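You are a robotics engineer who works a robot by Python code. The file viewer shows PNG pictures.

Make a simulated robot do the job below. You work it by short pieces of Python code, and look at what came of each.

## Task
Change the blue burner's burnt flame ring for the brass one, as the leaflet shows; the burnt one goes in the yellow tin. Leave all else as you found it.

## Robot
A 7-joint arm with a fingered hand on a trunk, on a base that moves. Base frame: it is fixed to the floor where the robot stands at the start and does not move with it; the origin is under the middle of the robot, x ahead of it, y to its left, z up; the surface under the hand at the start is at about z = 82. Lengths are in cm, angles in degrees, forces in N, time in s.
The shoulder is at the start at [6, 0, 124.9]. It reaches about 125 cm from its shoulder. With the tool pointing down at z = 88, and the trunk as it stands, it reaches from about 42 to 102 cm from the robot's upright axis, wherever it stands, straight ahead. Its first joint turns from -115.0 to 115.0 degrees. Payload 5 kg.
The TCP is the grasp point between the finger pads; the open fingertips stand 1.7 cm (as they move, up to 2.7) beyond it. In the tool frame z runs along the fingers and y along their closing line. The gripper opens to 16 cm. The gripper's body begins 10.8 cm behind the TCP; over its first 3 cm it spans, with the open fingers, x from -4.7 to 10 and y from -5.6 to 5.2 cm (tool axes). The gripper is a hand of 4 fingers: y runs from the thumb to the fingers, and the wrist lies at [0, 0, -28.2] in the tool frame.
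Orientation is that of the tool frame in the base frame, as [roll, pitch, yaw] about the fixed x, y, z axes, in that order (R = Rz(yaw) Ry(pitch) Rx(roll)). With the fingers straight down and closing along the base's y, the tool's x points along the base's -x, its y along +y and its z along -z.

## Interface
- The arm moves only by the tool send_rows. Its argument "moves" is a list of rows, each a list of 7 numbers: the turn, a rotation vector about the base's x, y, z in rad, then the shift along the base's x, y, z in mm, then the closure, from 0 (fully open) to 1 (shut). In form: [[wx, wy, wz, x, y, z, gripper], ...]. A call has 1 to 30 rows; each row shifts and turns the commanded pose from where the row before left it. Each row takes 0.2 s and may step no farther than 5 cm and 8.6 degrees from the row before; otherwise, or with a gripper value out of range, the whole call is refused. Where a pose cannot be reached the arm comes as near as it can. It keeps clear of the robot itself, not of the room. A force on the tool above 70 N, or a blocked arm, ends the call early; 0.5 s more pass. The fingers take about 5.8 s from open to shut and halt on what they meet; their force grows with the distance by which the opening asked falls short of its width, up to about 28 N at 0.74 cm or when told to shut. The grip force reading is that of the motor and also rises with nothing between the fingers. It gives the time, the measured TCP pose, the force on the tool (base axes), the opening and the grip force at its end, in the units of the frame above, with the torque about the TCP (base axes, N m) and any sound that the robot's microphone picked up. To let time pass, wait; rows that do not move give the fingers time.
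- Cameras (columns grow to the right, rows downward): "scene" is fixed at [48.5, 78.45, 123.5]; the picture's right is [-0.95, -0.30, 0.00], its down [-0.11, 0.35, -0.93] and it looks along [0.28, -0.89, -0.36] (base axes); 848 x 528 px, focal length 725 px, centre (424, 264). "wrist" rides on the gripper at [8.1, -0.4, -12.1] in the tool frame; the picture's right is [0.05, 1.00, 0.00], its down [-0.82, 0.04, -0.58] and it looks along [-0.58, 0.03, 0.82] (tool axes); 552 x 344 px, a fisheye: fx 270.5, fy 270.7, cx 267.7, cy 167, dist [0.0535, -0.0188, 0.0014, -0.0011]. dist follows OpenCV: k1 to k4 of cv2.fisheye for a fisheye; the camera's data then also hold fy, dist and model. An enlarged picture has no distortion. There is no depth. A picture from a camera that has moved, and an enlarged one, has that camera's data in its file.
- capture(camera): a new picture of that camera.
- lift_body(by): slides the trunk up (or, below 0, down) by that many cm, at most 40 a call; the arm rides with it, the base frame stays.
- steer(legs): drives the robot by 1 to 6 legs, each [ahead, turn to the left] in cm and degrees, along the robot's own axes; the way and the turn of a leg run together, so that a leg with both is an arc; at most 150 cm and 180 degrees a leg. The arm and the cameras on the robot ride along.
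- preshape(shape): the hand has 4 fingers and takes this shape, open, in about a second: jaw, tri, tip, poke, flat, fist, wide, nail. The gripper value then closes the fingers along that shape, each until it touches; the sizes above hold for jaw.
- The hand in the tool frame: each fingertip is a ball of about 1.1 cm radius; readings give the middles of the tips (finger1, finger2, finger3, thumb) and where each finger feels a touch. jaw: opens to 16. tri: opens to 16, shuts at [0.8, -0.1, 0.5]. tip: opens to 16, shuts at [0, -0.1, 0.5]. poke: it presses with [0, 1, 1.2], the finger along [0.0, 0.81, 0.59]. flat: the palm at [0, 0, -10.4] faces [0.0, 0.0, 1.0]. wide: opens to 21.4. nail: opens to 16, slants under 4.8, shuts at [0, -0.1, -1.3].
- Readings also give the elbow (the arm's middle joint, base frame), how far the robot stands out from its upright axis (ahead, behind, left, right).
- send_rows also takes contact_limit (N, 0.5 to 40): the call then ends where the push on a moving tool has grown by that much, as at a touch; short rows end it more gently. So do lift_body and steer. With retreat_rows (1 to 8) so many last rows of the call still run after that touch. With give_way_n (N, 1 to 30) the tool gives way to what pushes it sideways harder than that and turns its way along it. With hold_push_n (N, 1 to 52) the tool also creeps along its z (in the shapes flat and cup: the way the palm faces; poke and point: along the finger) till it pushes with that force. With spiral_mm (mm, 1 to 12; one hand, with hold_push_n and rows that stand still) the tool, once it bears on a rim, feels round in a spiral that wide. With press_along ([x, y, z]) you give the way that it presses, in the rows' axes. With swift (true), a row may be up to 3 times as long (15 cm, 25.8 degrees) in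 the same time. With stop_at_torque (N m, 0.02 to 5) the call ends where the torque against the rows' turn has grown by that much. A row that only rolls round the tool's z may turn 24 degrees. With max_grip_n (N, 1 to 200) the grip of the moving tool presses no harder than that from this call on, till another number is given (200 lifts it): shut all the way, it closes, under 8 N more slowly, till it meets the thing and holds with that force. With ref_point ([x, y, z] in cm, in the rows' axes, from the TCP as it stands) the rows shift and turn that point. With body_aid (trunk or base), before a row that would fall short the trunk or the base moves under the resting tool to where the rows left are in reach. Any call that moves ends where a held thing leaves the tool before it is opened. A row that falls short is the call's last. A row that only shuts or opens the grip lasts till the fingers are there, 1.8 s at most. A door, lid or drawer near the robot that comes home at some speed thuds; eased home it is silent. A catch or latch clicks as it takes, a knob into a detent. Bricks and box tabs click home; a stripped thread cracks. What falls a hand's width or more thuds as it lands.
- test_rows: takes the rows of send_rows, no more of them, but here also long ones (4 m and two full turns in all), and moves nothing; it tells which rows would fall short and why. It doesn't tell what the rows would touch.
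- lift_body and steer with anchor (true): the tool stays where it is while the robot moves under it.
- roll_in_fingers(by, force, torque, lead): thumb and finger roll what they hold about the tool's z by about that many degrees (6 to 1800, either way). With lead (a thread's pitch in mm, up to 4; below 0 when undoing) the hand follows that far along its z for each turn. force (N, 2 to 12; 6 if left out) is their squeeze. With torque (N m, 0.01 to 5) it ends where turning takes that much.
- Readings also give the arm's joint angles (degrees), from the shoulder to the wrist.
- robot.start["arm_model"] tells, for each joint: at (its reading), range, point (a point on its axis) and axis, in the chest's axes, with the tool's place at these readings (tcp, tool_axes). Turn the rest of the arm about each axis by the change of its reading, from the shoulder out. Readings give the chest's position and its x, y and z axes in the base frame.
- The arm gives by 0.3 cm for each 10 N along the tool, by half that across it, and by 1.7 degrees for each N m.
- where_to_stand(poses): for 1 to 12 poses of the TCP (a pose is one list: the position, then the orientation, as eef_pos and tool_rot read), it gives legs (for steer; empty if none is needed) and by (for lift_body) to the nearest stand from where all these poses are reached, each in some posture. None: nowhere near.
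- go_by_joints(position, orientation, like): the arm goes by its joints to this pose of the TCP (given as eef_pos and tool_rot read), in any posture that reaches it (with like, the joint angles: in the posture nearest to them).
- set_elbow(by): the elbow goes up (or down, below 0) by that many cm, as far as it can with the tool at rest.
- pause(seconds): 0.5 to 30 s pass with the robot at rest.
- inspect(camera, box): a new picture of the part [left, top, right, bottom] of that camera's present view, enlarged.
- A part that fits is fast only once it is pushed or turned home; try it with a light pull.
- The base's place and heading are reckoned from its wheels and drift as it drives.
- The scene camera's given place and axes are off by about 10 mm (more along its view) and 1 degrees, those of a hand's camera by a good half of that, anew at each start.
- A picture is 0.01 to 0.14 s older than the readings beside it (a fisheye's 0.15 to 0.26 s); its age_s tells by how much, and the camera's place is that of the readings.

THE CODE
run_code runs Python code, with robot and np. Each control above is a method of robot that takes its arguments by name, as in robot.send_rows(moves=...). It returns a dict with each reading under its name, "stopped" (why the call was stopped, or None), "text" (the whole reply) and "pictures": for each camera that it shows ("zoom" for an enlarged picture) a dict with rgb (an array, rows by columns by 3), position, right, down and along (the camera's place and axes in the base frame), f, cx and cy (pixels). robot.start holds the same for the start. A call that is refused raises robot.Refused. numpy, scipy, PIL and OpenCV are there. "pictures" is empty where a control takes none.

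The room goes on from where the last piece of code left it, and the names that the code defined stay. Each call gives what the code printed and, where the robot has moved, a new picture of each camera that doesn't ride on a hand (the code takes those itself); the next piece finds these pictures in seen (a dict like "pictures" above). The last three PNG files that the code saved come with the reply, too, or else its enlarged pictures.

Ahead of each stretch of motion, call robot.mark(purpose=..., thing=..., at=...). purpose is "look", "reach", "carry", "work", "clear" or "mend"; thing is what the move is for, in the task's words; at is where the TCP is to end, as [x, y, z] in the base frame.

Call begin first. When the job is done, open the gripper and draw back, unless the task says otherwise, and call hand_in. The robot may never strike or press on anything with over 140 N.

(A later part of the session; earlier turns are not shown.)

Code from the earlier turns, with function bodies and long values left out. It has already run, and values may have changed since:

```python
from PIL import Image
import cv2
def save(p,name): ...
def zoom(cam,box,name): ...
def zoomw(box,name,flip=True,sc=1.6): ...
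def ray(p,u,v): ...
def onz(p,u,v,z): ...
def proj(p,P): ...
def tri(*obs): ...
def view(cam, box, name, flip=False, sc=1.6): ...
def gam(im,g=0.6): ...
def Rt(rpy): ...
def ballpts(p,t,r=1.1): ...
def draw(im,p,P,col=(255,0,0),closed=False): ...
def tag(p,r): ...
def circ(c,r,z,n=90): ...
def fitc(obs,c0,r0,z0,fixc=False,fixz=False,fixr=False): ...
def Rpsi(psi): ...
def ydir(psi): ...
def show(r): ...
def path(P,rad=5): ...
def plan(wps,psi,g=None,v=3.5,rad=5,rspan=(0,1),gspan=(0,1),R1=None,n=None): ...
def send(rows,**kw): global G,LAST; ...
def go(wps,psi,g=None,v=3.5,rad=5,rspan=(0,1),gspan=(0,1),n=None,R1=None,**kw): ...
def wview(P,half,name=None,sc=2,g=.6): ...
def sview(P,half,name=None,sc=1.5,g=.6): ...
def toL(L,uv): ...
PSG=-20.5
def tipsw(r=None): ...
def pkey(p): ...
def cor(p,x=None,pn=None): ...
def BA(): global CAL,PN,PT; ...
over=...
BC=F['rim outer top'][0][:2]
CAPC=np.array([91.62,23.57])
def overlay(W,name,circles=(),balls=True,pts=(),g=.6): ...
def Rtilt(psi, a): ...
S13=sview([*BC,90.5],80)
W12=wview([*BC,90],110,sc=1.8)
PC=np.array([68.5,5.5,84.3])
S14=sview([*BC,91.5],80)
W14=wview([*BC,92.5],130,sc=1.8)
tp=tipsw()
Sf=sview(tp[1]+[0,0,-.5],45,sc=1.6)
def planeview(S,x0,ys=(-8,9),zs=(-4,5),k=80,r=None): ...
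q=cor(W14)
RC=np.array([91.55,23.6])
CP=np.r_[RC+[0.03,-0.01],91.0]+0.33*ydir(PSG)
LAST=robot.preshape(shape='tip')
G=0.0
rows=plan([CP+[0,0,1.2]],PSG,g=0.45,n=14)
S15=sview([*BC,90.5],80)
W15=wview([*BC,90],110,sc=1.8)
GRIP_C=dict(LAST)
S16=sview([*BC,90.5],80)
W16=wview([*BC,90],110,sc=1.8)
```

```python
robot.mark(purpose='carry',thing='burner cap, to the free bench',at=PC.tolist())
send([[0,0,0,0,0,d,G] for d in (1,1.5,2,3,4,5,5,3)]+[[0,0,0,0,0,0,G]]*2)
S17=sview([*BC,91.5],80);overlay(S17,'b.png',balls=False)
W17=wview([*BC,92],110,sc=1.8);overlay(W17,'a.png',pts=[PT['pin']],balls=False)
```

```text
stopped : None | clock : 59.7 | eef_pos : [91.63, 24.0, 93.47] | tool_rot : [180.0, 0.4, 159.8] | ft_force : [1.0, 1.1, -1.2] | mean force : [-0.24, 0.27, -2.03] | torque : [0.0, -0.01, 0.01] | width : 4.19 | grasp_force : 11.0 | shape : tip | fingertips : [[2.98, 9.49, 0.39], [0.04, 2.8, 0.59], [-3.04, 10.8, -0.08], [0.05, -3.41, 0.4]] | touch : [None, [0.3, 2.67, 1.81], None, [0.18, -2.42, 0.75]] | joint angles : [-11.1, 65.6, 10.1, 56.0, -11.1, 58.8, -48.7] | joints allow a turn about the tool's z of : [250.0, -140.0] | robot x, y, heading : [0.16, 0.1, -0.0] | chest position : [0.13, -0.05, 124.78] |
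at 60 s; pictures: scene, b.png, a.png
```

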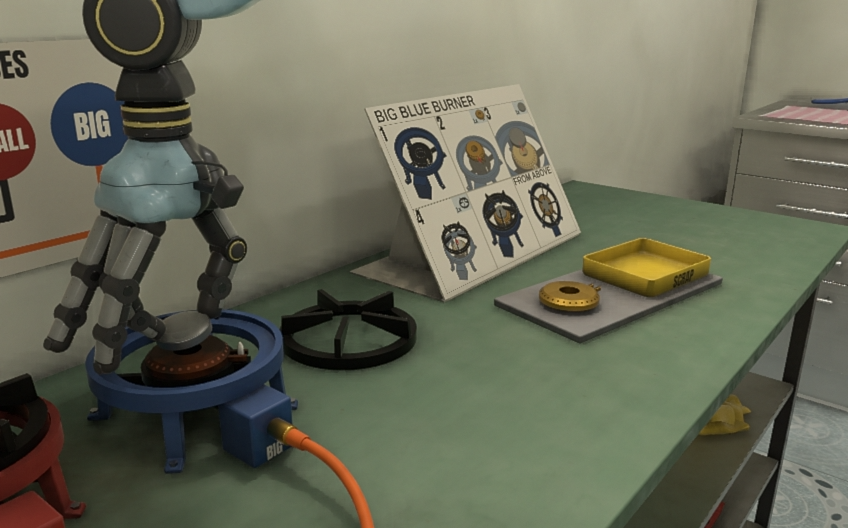

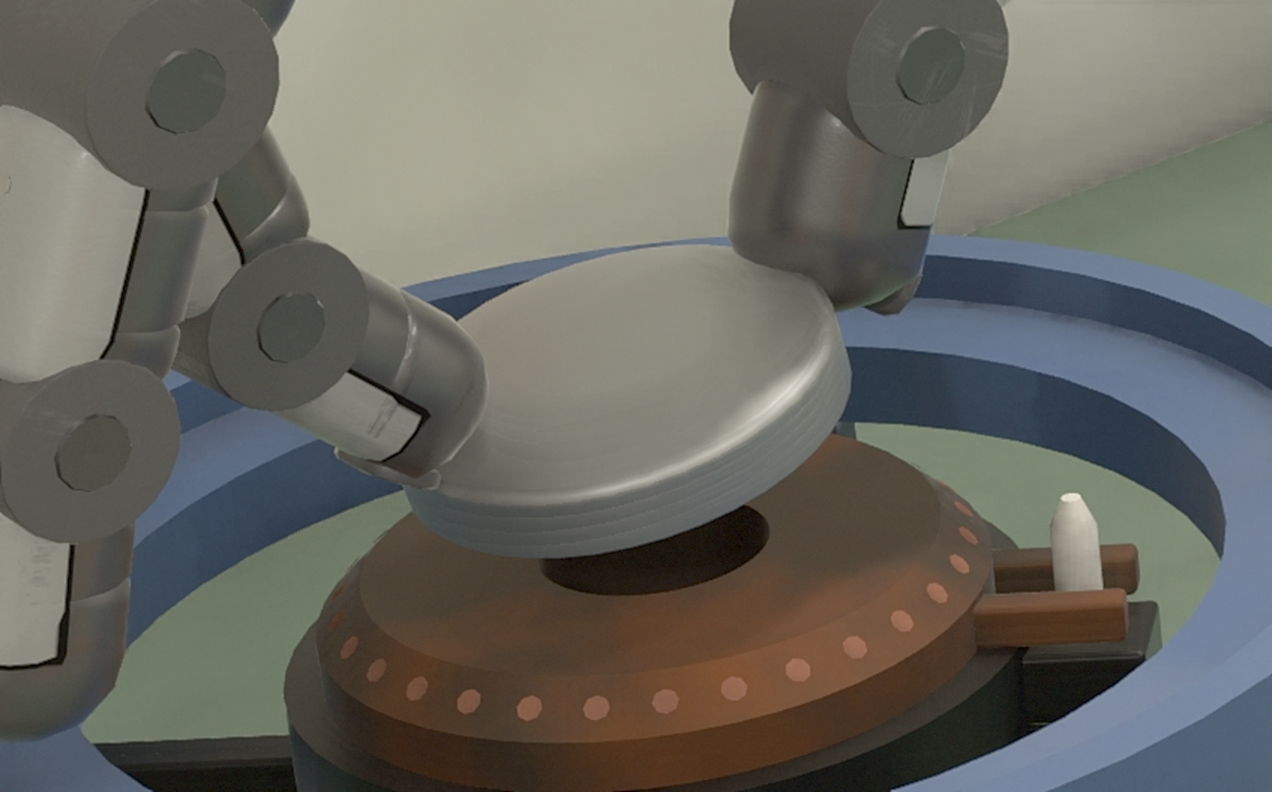

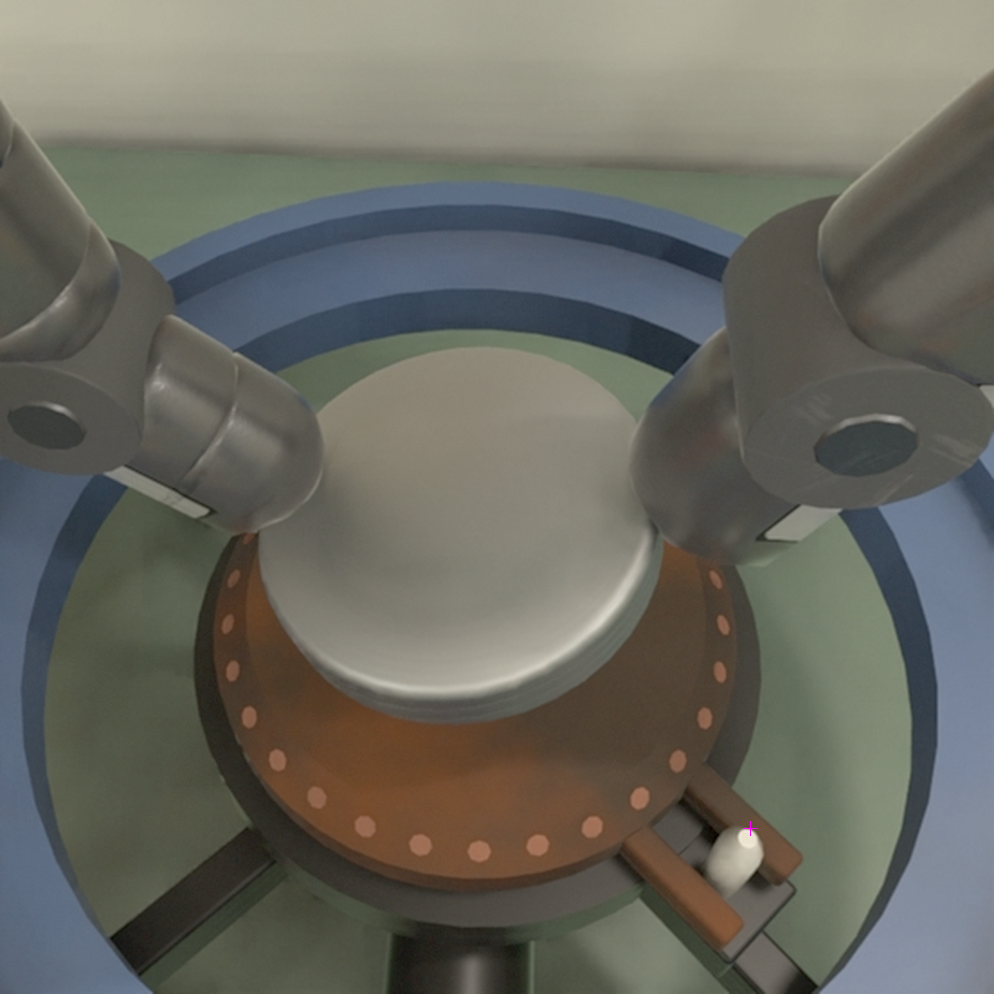

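```python
Wa=tag(view('wrist',[170,60,390,280],None,flip=True,sc=2),LAST)
LAST=robot.pause(seconds=1.0);show(LAST)
Wb=tag(view('wrist',[170,60,390,280],None,flip=True,sc=2),LAST)
over(Wa,Wb,'a.png')
S18=sview([*BC,91.5],80);over(S17,S18,'b.png')
Sf=sview(tipsw()[1]+[-.5,-1,-1.2],45,'c.png',sc=1.6,g=.5)
```

```text
stopped : None | clock : 60.7 | eef_pos : [91.64, 24.0, 93.5] | tool_rot : [180.0, 0.4, 159.8] | ft_force : [0.2, 0.0, -0.6] | mean force : [0.16, -0.05, -1.26] | torque : [0.02, -0.02, 0.0] | width : 3.81 | grasp_force : 0.0 | shape : tip | fingertips : [[3.06, 9.85, 0.3], [0.05, 2.57, 0.51], [-3.04, 10.8, -0.08], [-0.03, -3.17, 0.37]] | joint angles : [-11.1, 65.7, 10.1, 55.9, -11.0, 58.9, -48.7] | robot x, y, heading : [0.16, 0.1, -0.0] | chest position : [0.09, -0.06, 124.78] |
at 61 s; pictures: scene, a.png, b.png, c.png
```

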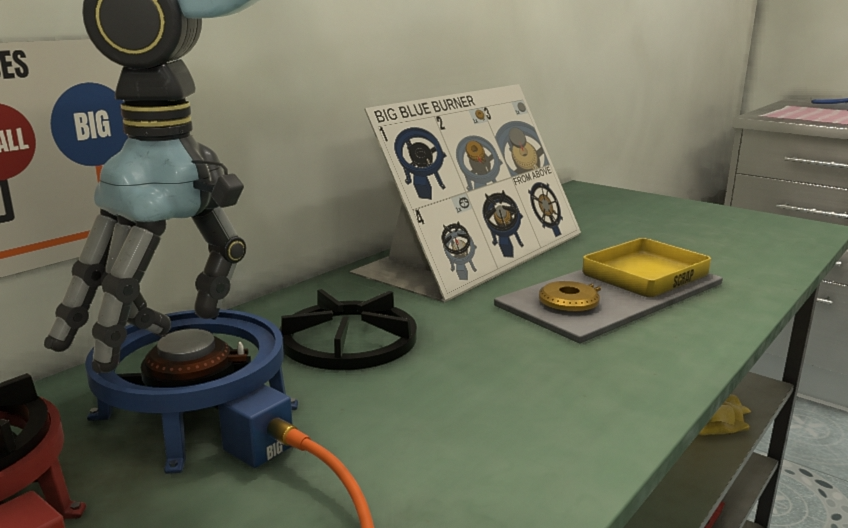

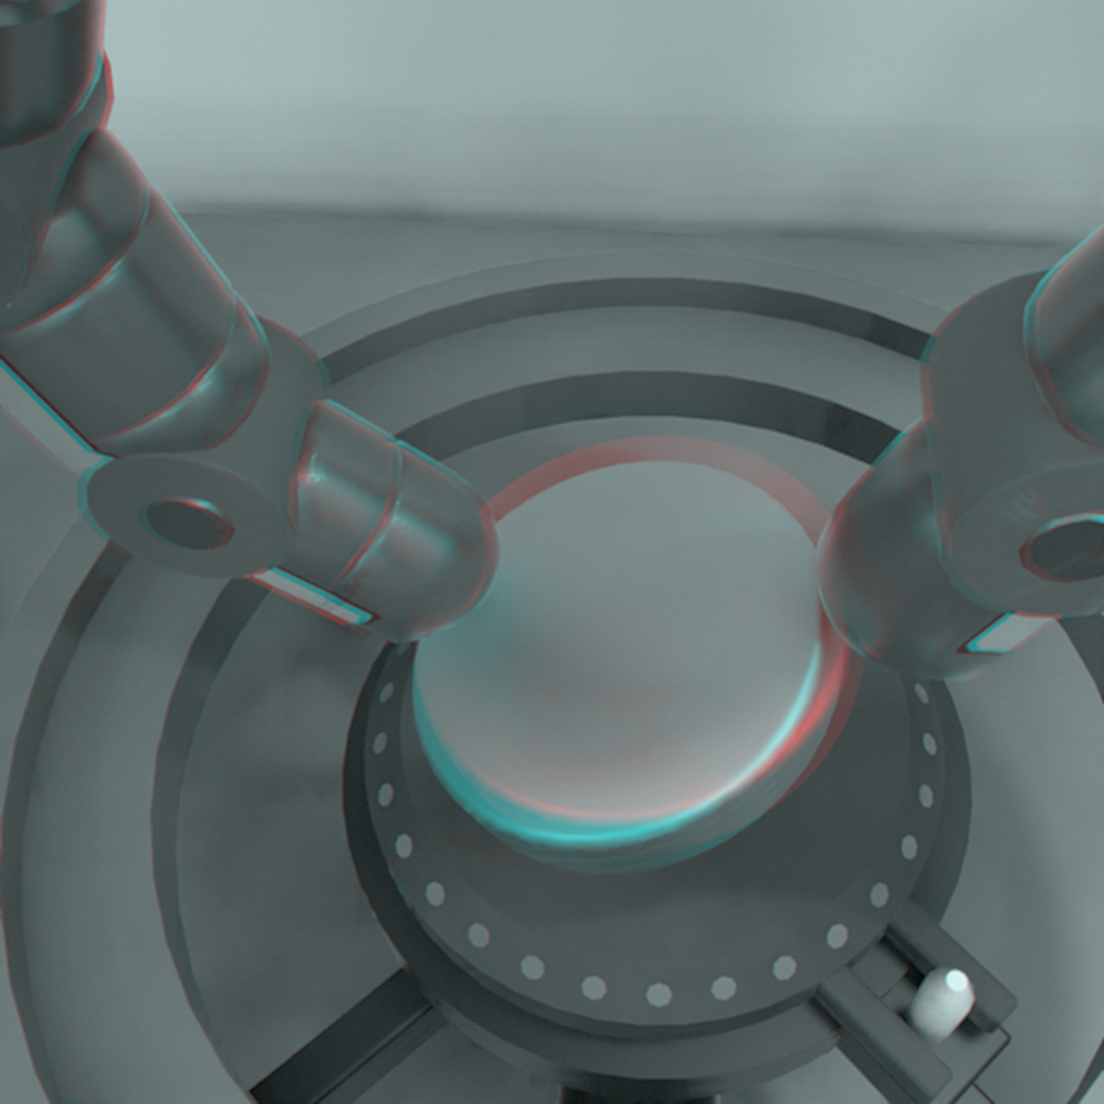

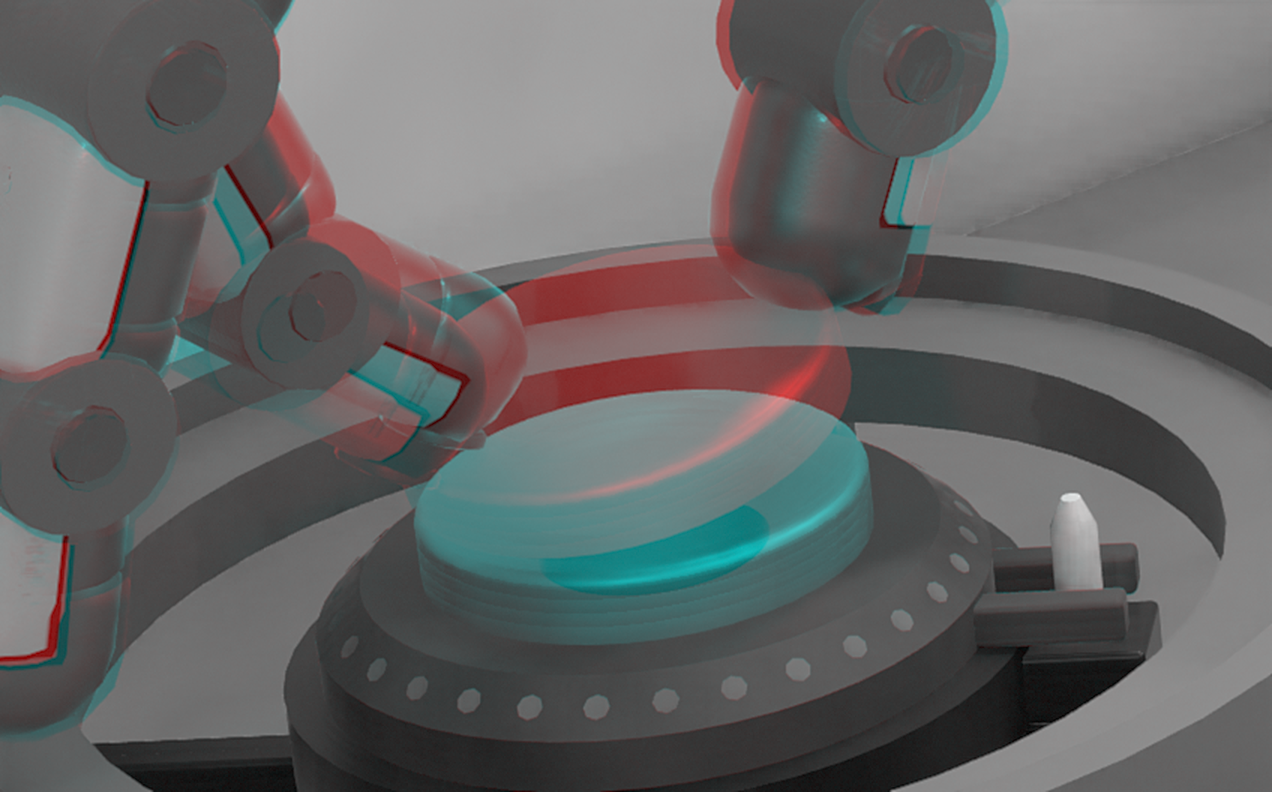

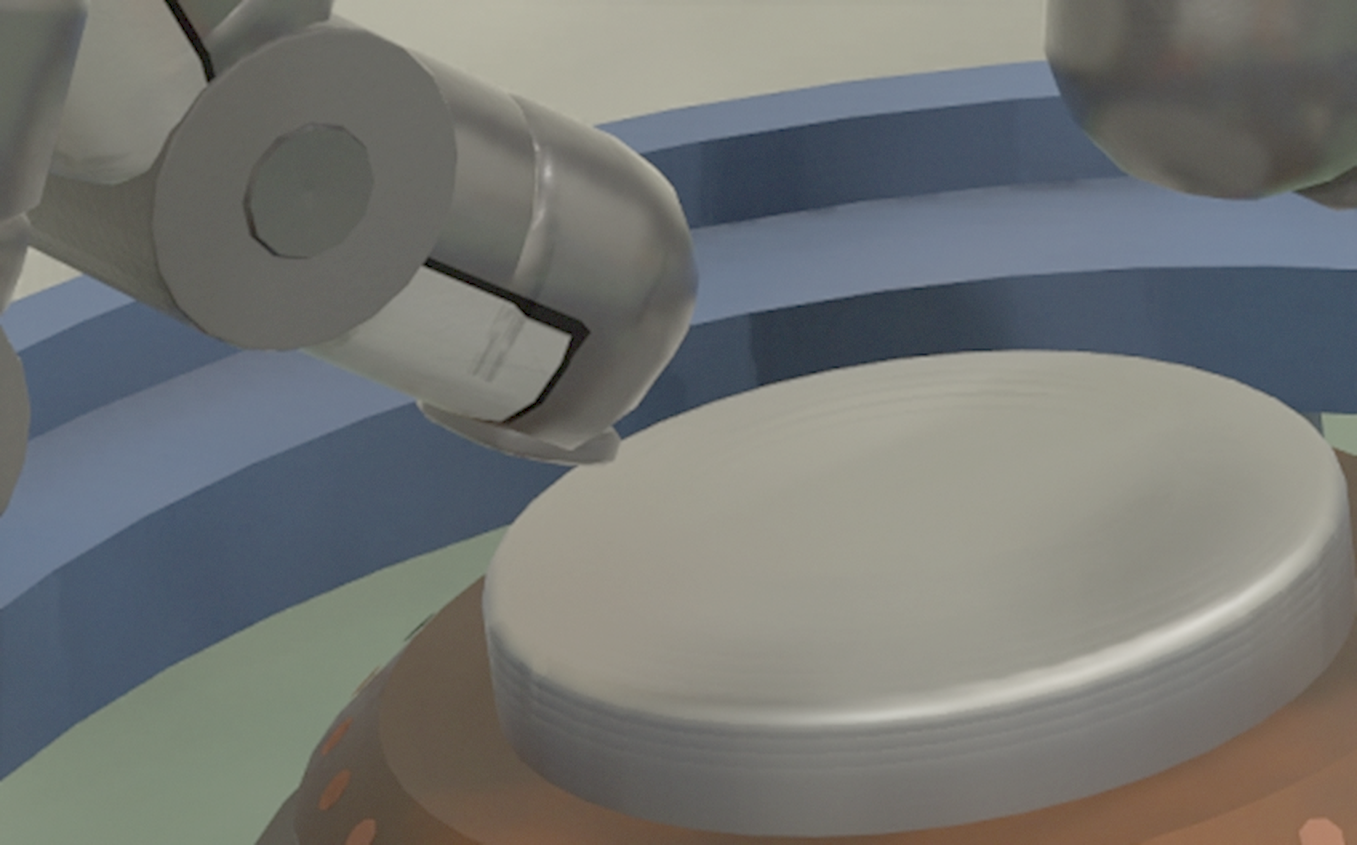

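```python
def xdir(psi): return -np.array([np.cos(np.radians(psi)),np.sin(np.radians(psi)),0])
print('cap s',fitc([(S18,[(424,580),(500,630),(610,645),(760,620),(850,566),(872,515)])],BC,2.8,89.42,fixz=True,fixr=True))
CP=np.array([91.75,23.86,90.97])+0.25*xdir(PSG)
robot.mark(purpose='mend',thing='burner cap, set off centre for a deeper grip',at=(CP-2.3*xdir(PSG)+[0,0,.9]).tolist())
go([CP+[0,0,.8],CP],PSG,g=0.6,n=8,gspan=(0,.3),rad=.5)
d=-xdir(PSG)
rows=[[0,0,0,0,0,0,0.74],[0,0,0,0,0,0,0.74]]+[[0,0,0,float(d[0]*a),float(d[1]*a),z,0.74] for a,z in ((0,5),(0,8),(3,5),(9,0),(8,-3),(3,-6))]
send(rows)
S19=sview([*BC,91],80);overlay(S19,'b.png',balls=False)
W18=wview(np.array(LAST['eef_pos'])-[0,0,1],110,sc=1.8);overlay(W18,'a.png',pts=[PT['pin']],balls=False)
```

```text
cap s (array([91.59, 23.68,  2.8 , 89.42]), 0.038)
stopped : None | clock : 62.8 | eef_pos : [91.57, 23.96, 90.81] | tool_rot : [-179.9, 0.3, 159.3] | ft_force : [-0.9, -0.7, 0.1] | torque : [-0.01, 0.01, -0.01] | width : 6.42 | grasp_force : 0.1 | shape : tip | fingertips : [[3.0, 12.6, -1.53], [-0.05, 4.18, 0.6], [-3.0, 12.41, -1.49], [0.03, -4.41, 0.37]] | joint angles : [-11.2, 67.3, 9.9, 56.0, -11.1, 57.3, -48.2] | joints allow a turn about the tool's z of : [250.0, -140.0] | robot x, y, heading : [0.16, 0.1, -0.0] | chest position : [0.11, -0.06, 124.78] | 
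stopped : stopped in row 6: the held thing left the tool; the commanded pose is now the measured one | clock : 64.9 | eef_pos : [92.61, 23.53, 92.61] | tool_rot : [-179.9, 0.3, 159.3] | ft_force : [-0.8, 0.3, 0.3] | torque : [-0.05, -0.02, 0.02] | width : 4.11 | grasp_force : 0.0 | shape : tip | fingertips : [[3.06, 12.05, -1.11], [0.02, 3.11, 0.69], [-3.03, 12.36, -1.44], [0.03, -3.3, 0.46]] | joint angles : [-11.0, 67.2, 10.0, 53.6, -11.0, 59.8, -48.9] | joints allow a turn about the tool's z of : [250.0, -140.0] | robot x, y, heading : [0.16, 0.1, -0.0] | chest position : [0.09, -0.06, 124.78] | stopped in row 6 : the held thing left the tool; the commanded pose is now the measured one |
at 65 s; pictures: scene, b.png, a.png
```

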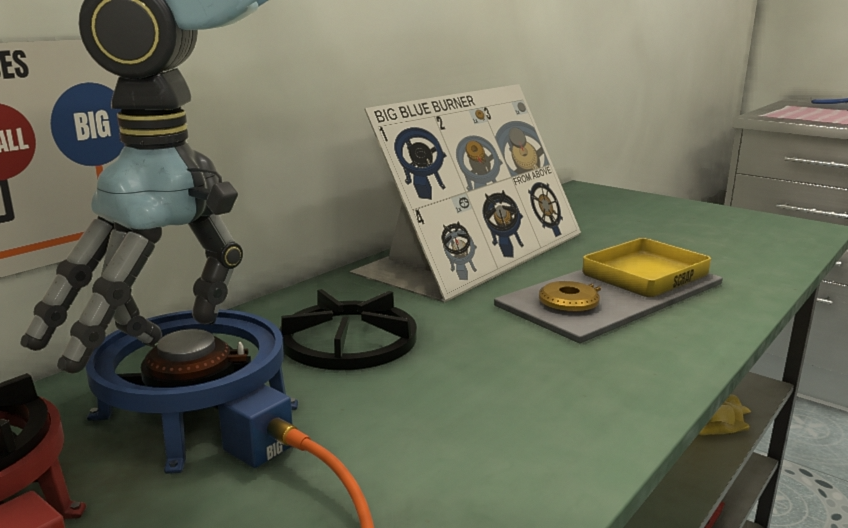

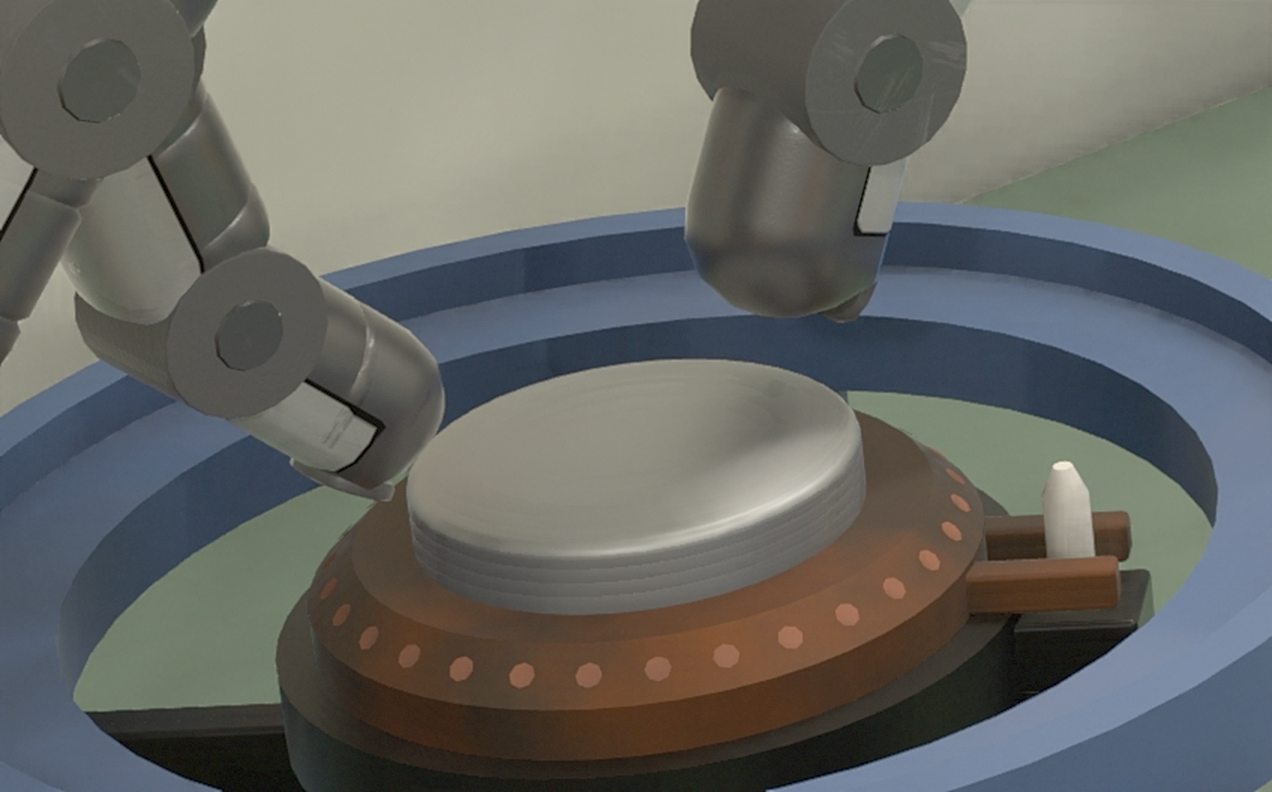

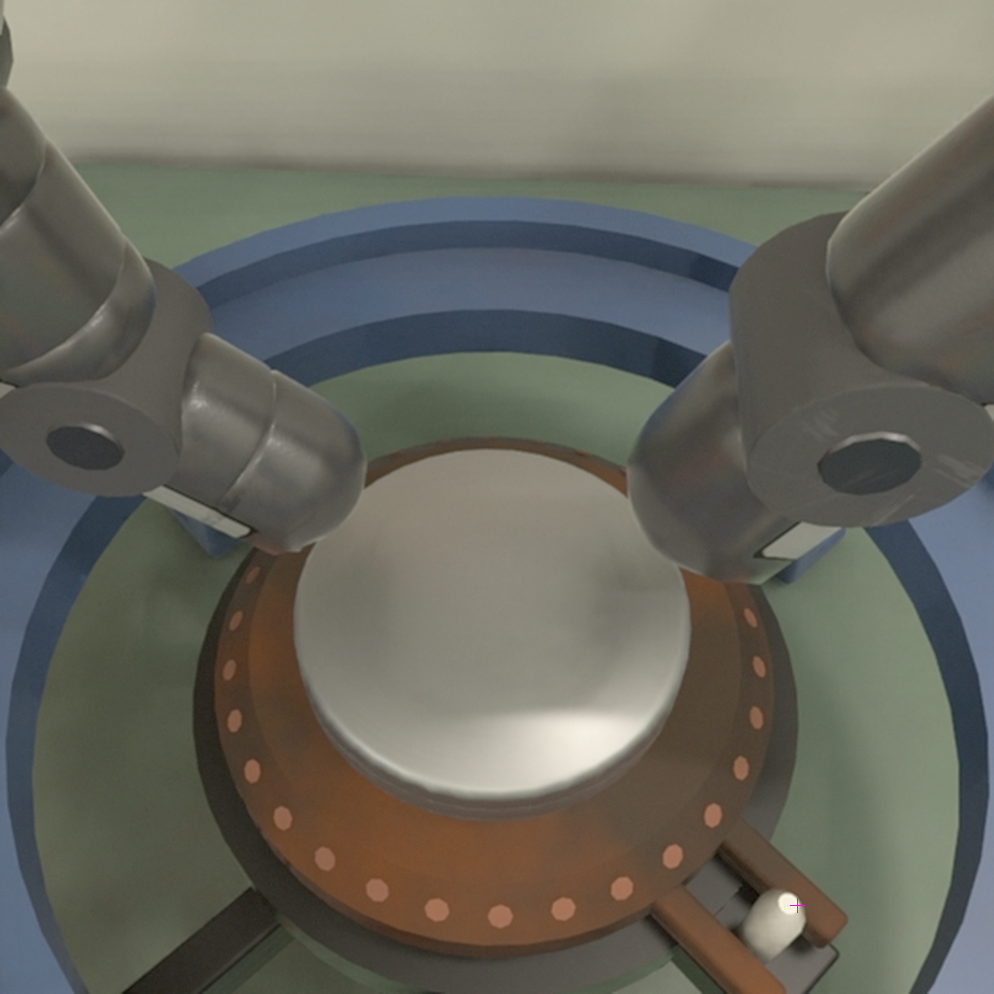

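```python
print('cap',fitc([(W18,[(294,620),(495,449),(691,625),(495,800),(360,750),(630,750)])],BC,2.8,90.2,fixz=True),onz(cor(W18),788,902,89.77)-PT['pin'])
CP=np.array([91.59,23.66,91.2])+0.3*ydir(PSG)+0.12*xdir(PSG)
robot.mark(purpose='mend',thing='burner cap, grip anew with the nail pinch',at=[float(CP[0]),float(CP[1]),90.5])
go([CP+[0,0,2]],PSG,g=0.62,n=3)
LAST=robot.preshape(shape='nail');G=0.0
go([CP],PSG,g=0.6,n=18)
send([[0,0,0,0,0,-1.5,G]]*9,contact_limit=7)
S20=sview([*BC,90.5],80)
W19=wview([*BC,90],110,sc=1.8);overlay(W19,'a.png',pts=[PT['pin']])
Image.fromarray(planeview(S20,0,zs=(-3,4))).save('b.png')
```

```text
cap (array([91.71, 23.74,  2.79, 90.2 ]), 0.013) [0.06 0.1  0.  ]
stopped : None | clock : 66.0 | eef_pos : [91.38, 23.93, 93.21] | tool_rot : [-179.9, 0.4, 159.3] | ft_force : [1.2, 0.8, -0.1] | torque : [0.0, 0.01, 0.02] | width : 5.92 | grasp_force : 0.0 | shape : tip | fingertips : [[2.96, 12.53, -1.5], [-0.05, 3.96, 0.71], [-2.89, 12.37, -1.54], [-0.02, -4.32, 0.37]] | joint angles : [-11.2, 65.4, 10.0, 56.7, -11.0, 58.5, -48.1] | joints allow a turn about the tool's z of : [250.0, -140.0] | robot x, y, heading : [0.16, 0.1, -0.0] | chest position : [0.1, -0.06, 124.78] | 
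stopped : None | clock : 71.4 | eef_pos : [91.56, 24.06, 91.3] | tool_rot : [-179.8, -0.1, 159.7] | ft_force : [0.1, -0.4, 0.1] | torque : [-0.03, 0.0, -0.04] | width : 6.38 | grasp_force : 0.0 | shape : nail | fingertips : [[2.96, 12.24, -1.24], [0.05, 4.25, 0.1], [-2.89, 12.37, -1.54], [0.02, -4.32, -0.27]] | joint angles : [-11.2, 67.4, 10.2, 55.2, -11.0, 58.3, -48.7] | joints allow a turn about the tool's z of : [250.0, -140.0] | robot x, y, heading : [0.16, 0.1, -0.0] | chest position : [0.11, -0.06, 124.78] | 
stopped : None | clock : 73.7 | eef_pos : [91.56, 23.95, 90.0] | tool_rot : [-179.7, -0.2, 159.6] | ft_force : [-0.4, -1.2, 4.4] | torque : [-0.19, 0.02, 0.0] | width : 6.35 | grasp_force : 0.1 | shape : nail | fingertips : [[2.99, 12.5, -1.5], [0.05, 4.25, 0.1], [-3.07, 12.49, -1.5], [0.02, -4.48, -0.21]] | touch : [None, None, None, [0.02, -3.77, 0.62]] | joint angles : [-11.2, 68.5, 10.0, 54.5, -11.1, 58.1, -48.7] | joints allow a turn about the tool's z of : [250.0, -140.0] | robot x, y, heading : [0.16, 0.1, -0.0] | chest position : [0.08, -0.06, 124.78] |
at 74 s; pictures: scene, a.png, b.png
```

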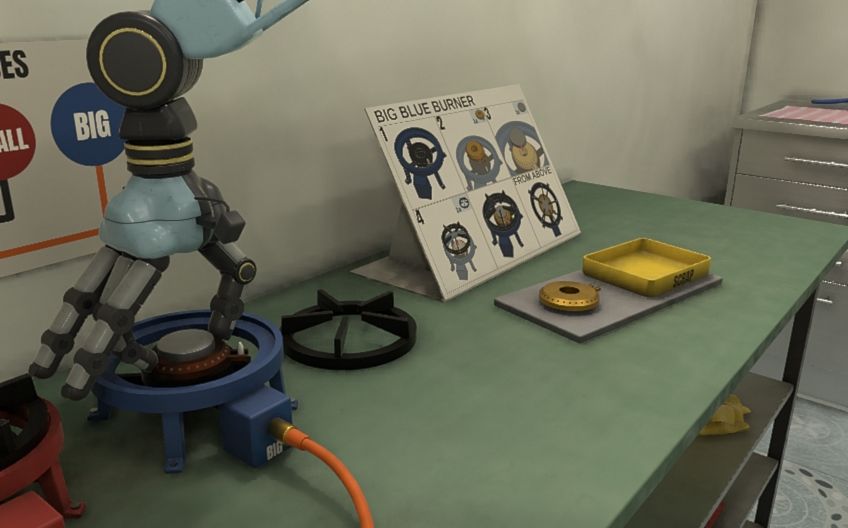

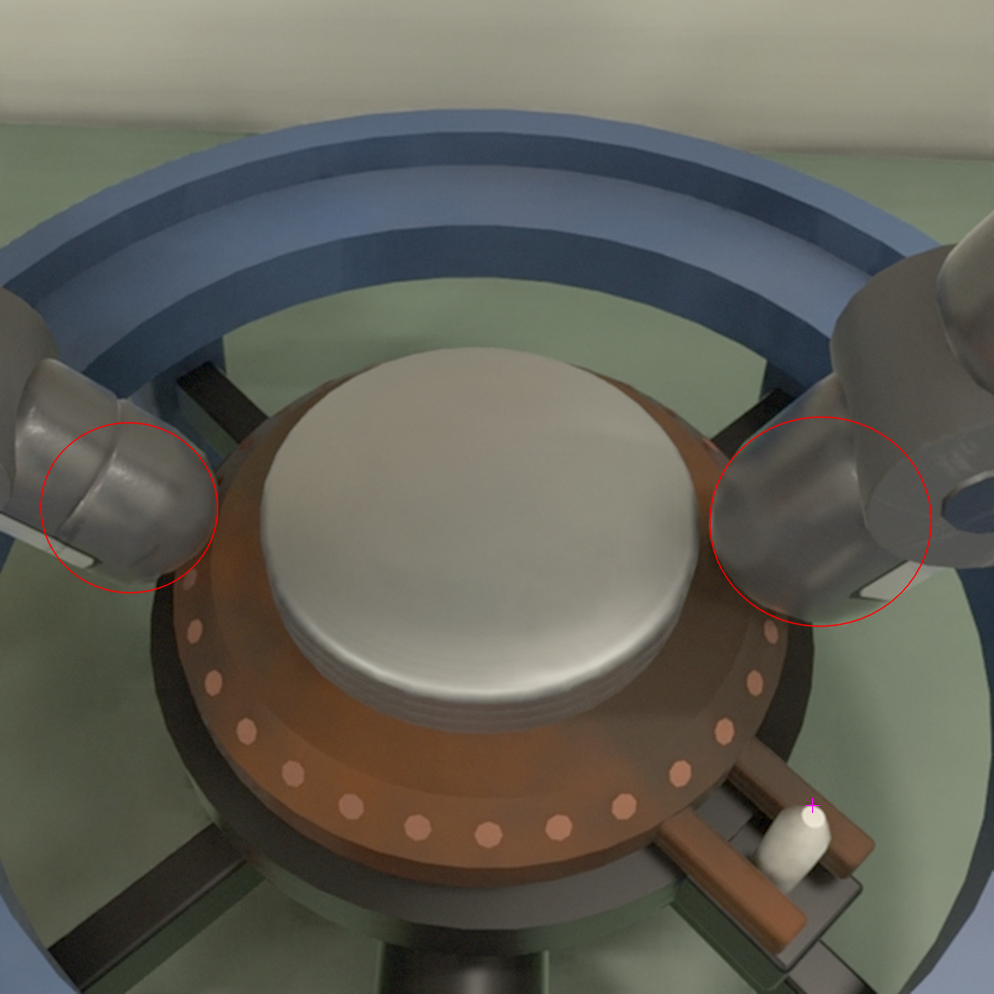

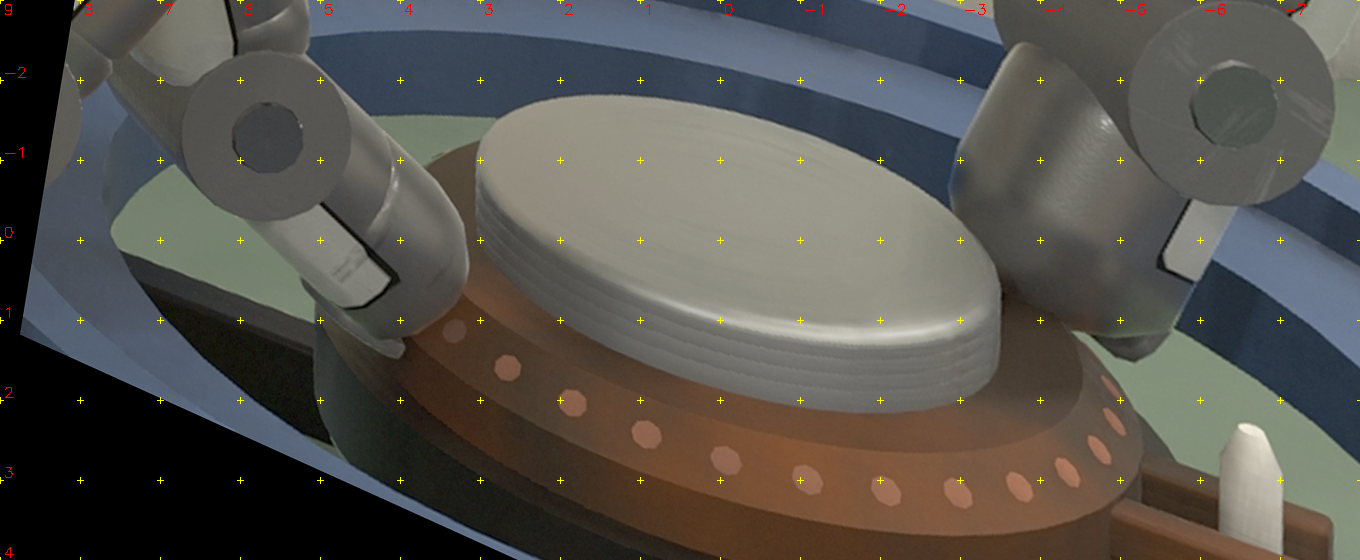

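```python
ax=np.cross(ydir(PSG),[0,0,1.])*np.radians(3.5)/3
rows=[[*map(float,ax),0,0,1.2,0.6]]*3+[[0,0,0,0,0,-.3,0.625],[0,0,0,0,0,-1,0.65],[0,0,0,0,0,-1.5,0.675],[0,0,0,0,0,-.7,0.7]]+[[0,0,0,0,0,0,1.0]]*4
send(rows)
GRIP_C=dict(LAST)
S21=sview([*BC,90.5],80)
W20=wview([*BC,90],110,sc=1.8);overlay(W20,'a.png',pts=[PT['pin']],balls=False)
Image.fromarray(planeview(S21,0,zs=(-3,4))).save('b.png');over(S20,S21,'c.png');print(tipsw())
```

```text
stopped : None | clock : 76.4 | eef_pos : [91.63, 23.88, 90.16] | tool_rot : [176.6, -0.4, 159.6] | ft_force : [-1.5, -2.7, 4.7] | mean force : [-0.77, -3.08, 5.01] | torque : [-0.1, 0.03, 0.05] | width : 6.19 | grasp_force : 4.7 | shape : nail | fingertips : [[3.11, 11.7, -0.82], [0.02, 3.7, -0.08], [-3.04, 11.74, -0.73], [-0.03, -4.29, -0.26]] | touch : [None, [-0.48, 3.5, 1.1], None, [0.03, -3.71, 0.46]] | joint angles : [-9.1, 67.2, 11.9, 57.6, -9.7, 54.5, -50.3] | joints allow a turn about the tool's z of : [250.0, -140.0] | robot x, y, heading : [0.16, 0.1, -0.0] | chest position : [0.07, -0.09, 124.78] | 
[[92.78 35.86 91.69]
 [92.9  27.34 90.46]
 [98.56 33.76 91.56]
 [90.16 19.84 90.16]]
at 76 s; pictures: scene, a.png, b.png, c.png
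```

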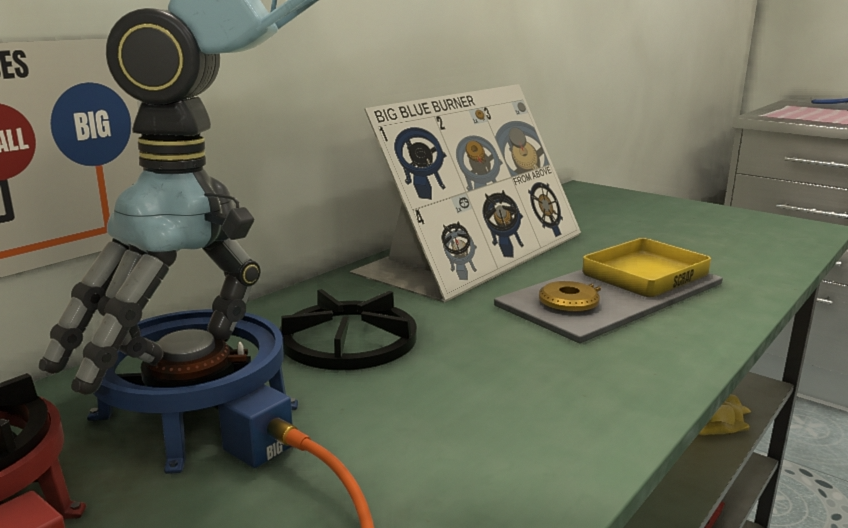

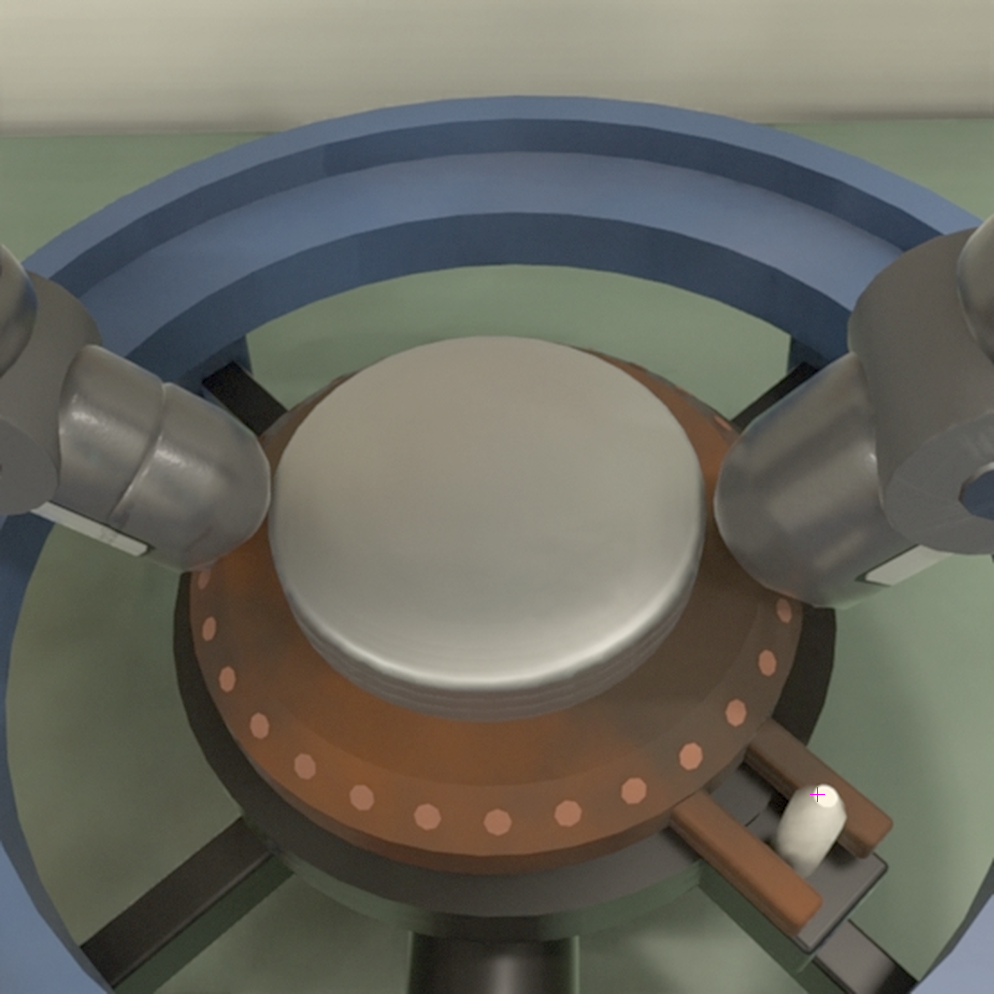

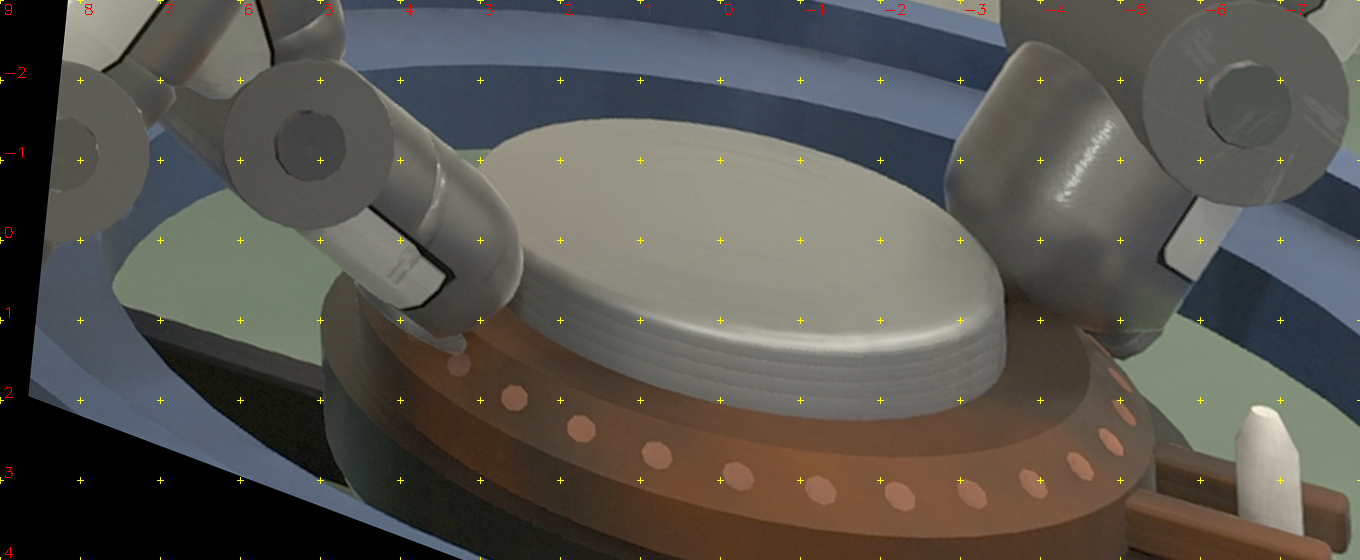

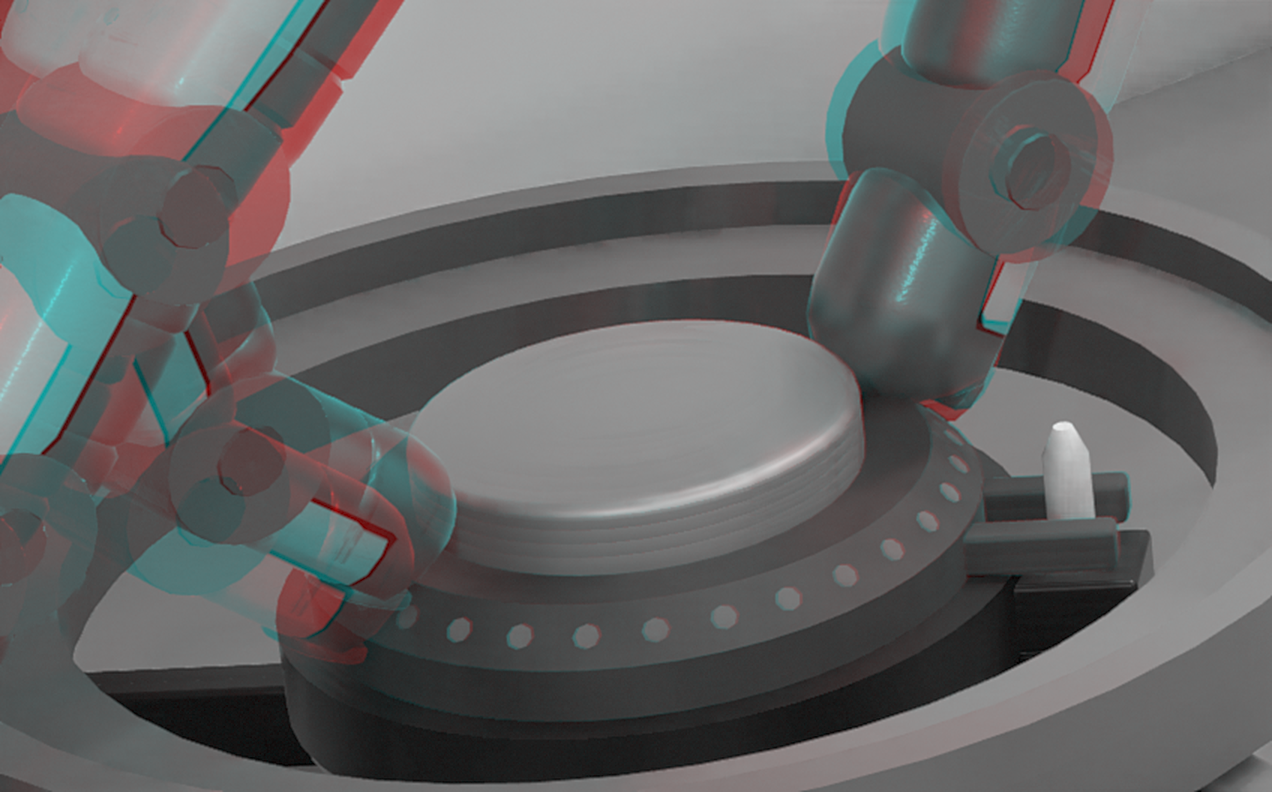

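```python
ax=-np.cross(ydir(PSG),[0,0,1.])*np.radians(2.6)/4
rows=[[*map(float,ax),0,0,0.6,1.0]]*4+[[0,0,0,0,0,0,1.0]]*3
send(rows)
GRIP_C=dict(LAST)
S22=sview([*BC,90.5],80)
W21=wview([*BC,90],110,sc=1.8);overlay(W21,'a.png',pts=[PT['pin']],balls=False)
Image.fromarray(planeview(S22,0,zs=(-3,4))).save('b.png');over(S21,S22,'c.png');print(tipsw())
```

```text
stopped : None | clock : 78.3 | eef_pos : [91.57, 23.91, 90.25] | tool_rot : [179.1, -0.5, 159.6] | ft_force : [-0.3, -1.3, 3.6] | mean force : [0.5, -0.96, 2.49] | torque : [-0.08, 0.06, 0.02] | width : 5.99 | grasp_force : 5.0 | shape : nail | fingertips : [[3.11, 11.7, -0.82], [0.01, 3.67, -0.2], [-3.04, 11.74, -0.73], [0.04, -4.13, -0.44]] | touch : [None, [-0.48, 3.4, 1.02], None, [-0.03, -3.97, 0.99]] | joint angles : [-10.5, 67.9, 10.7, 55.7, -10.6, 57.1, -49.2] | joints allow a turn about the tool's z of : [250.0, -140.0] | robot x, y, heading : [0.16, 0.1, -0.0] | chest position : [0.09, -0.07, 124.78] | 
[[92.74 35.94 91.28]
 [92.84 27.35 90.51]
 [98.51 33.84 91.14]
 [90.09 20.05 90.63]]
at 78 s; pictures: scene, a.png, b.png, c.png
```

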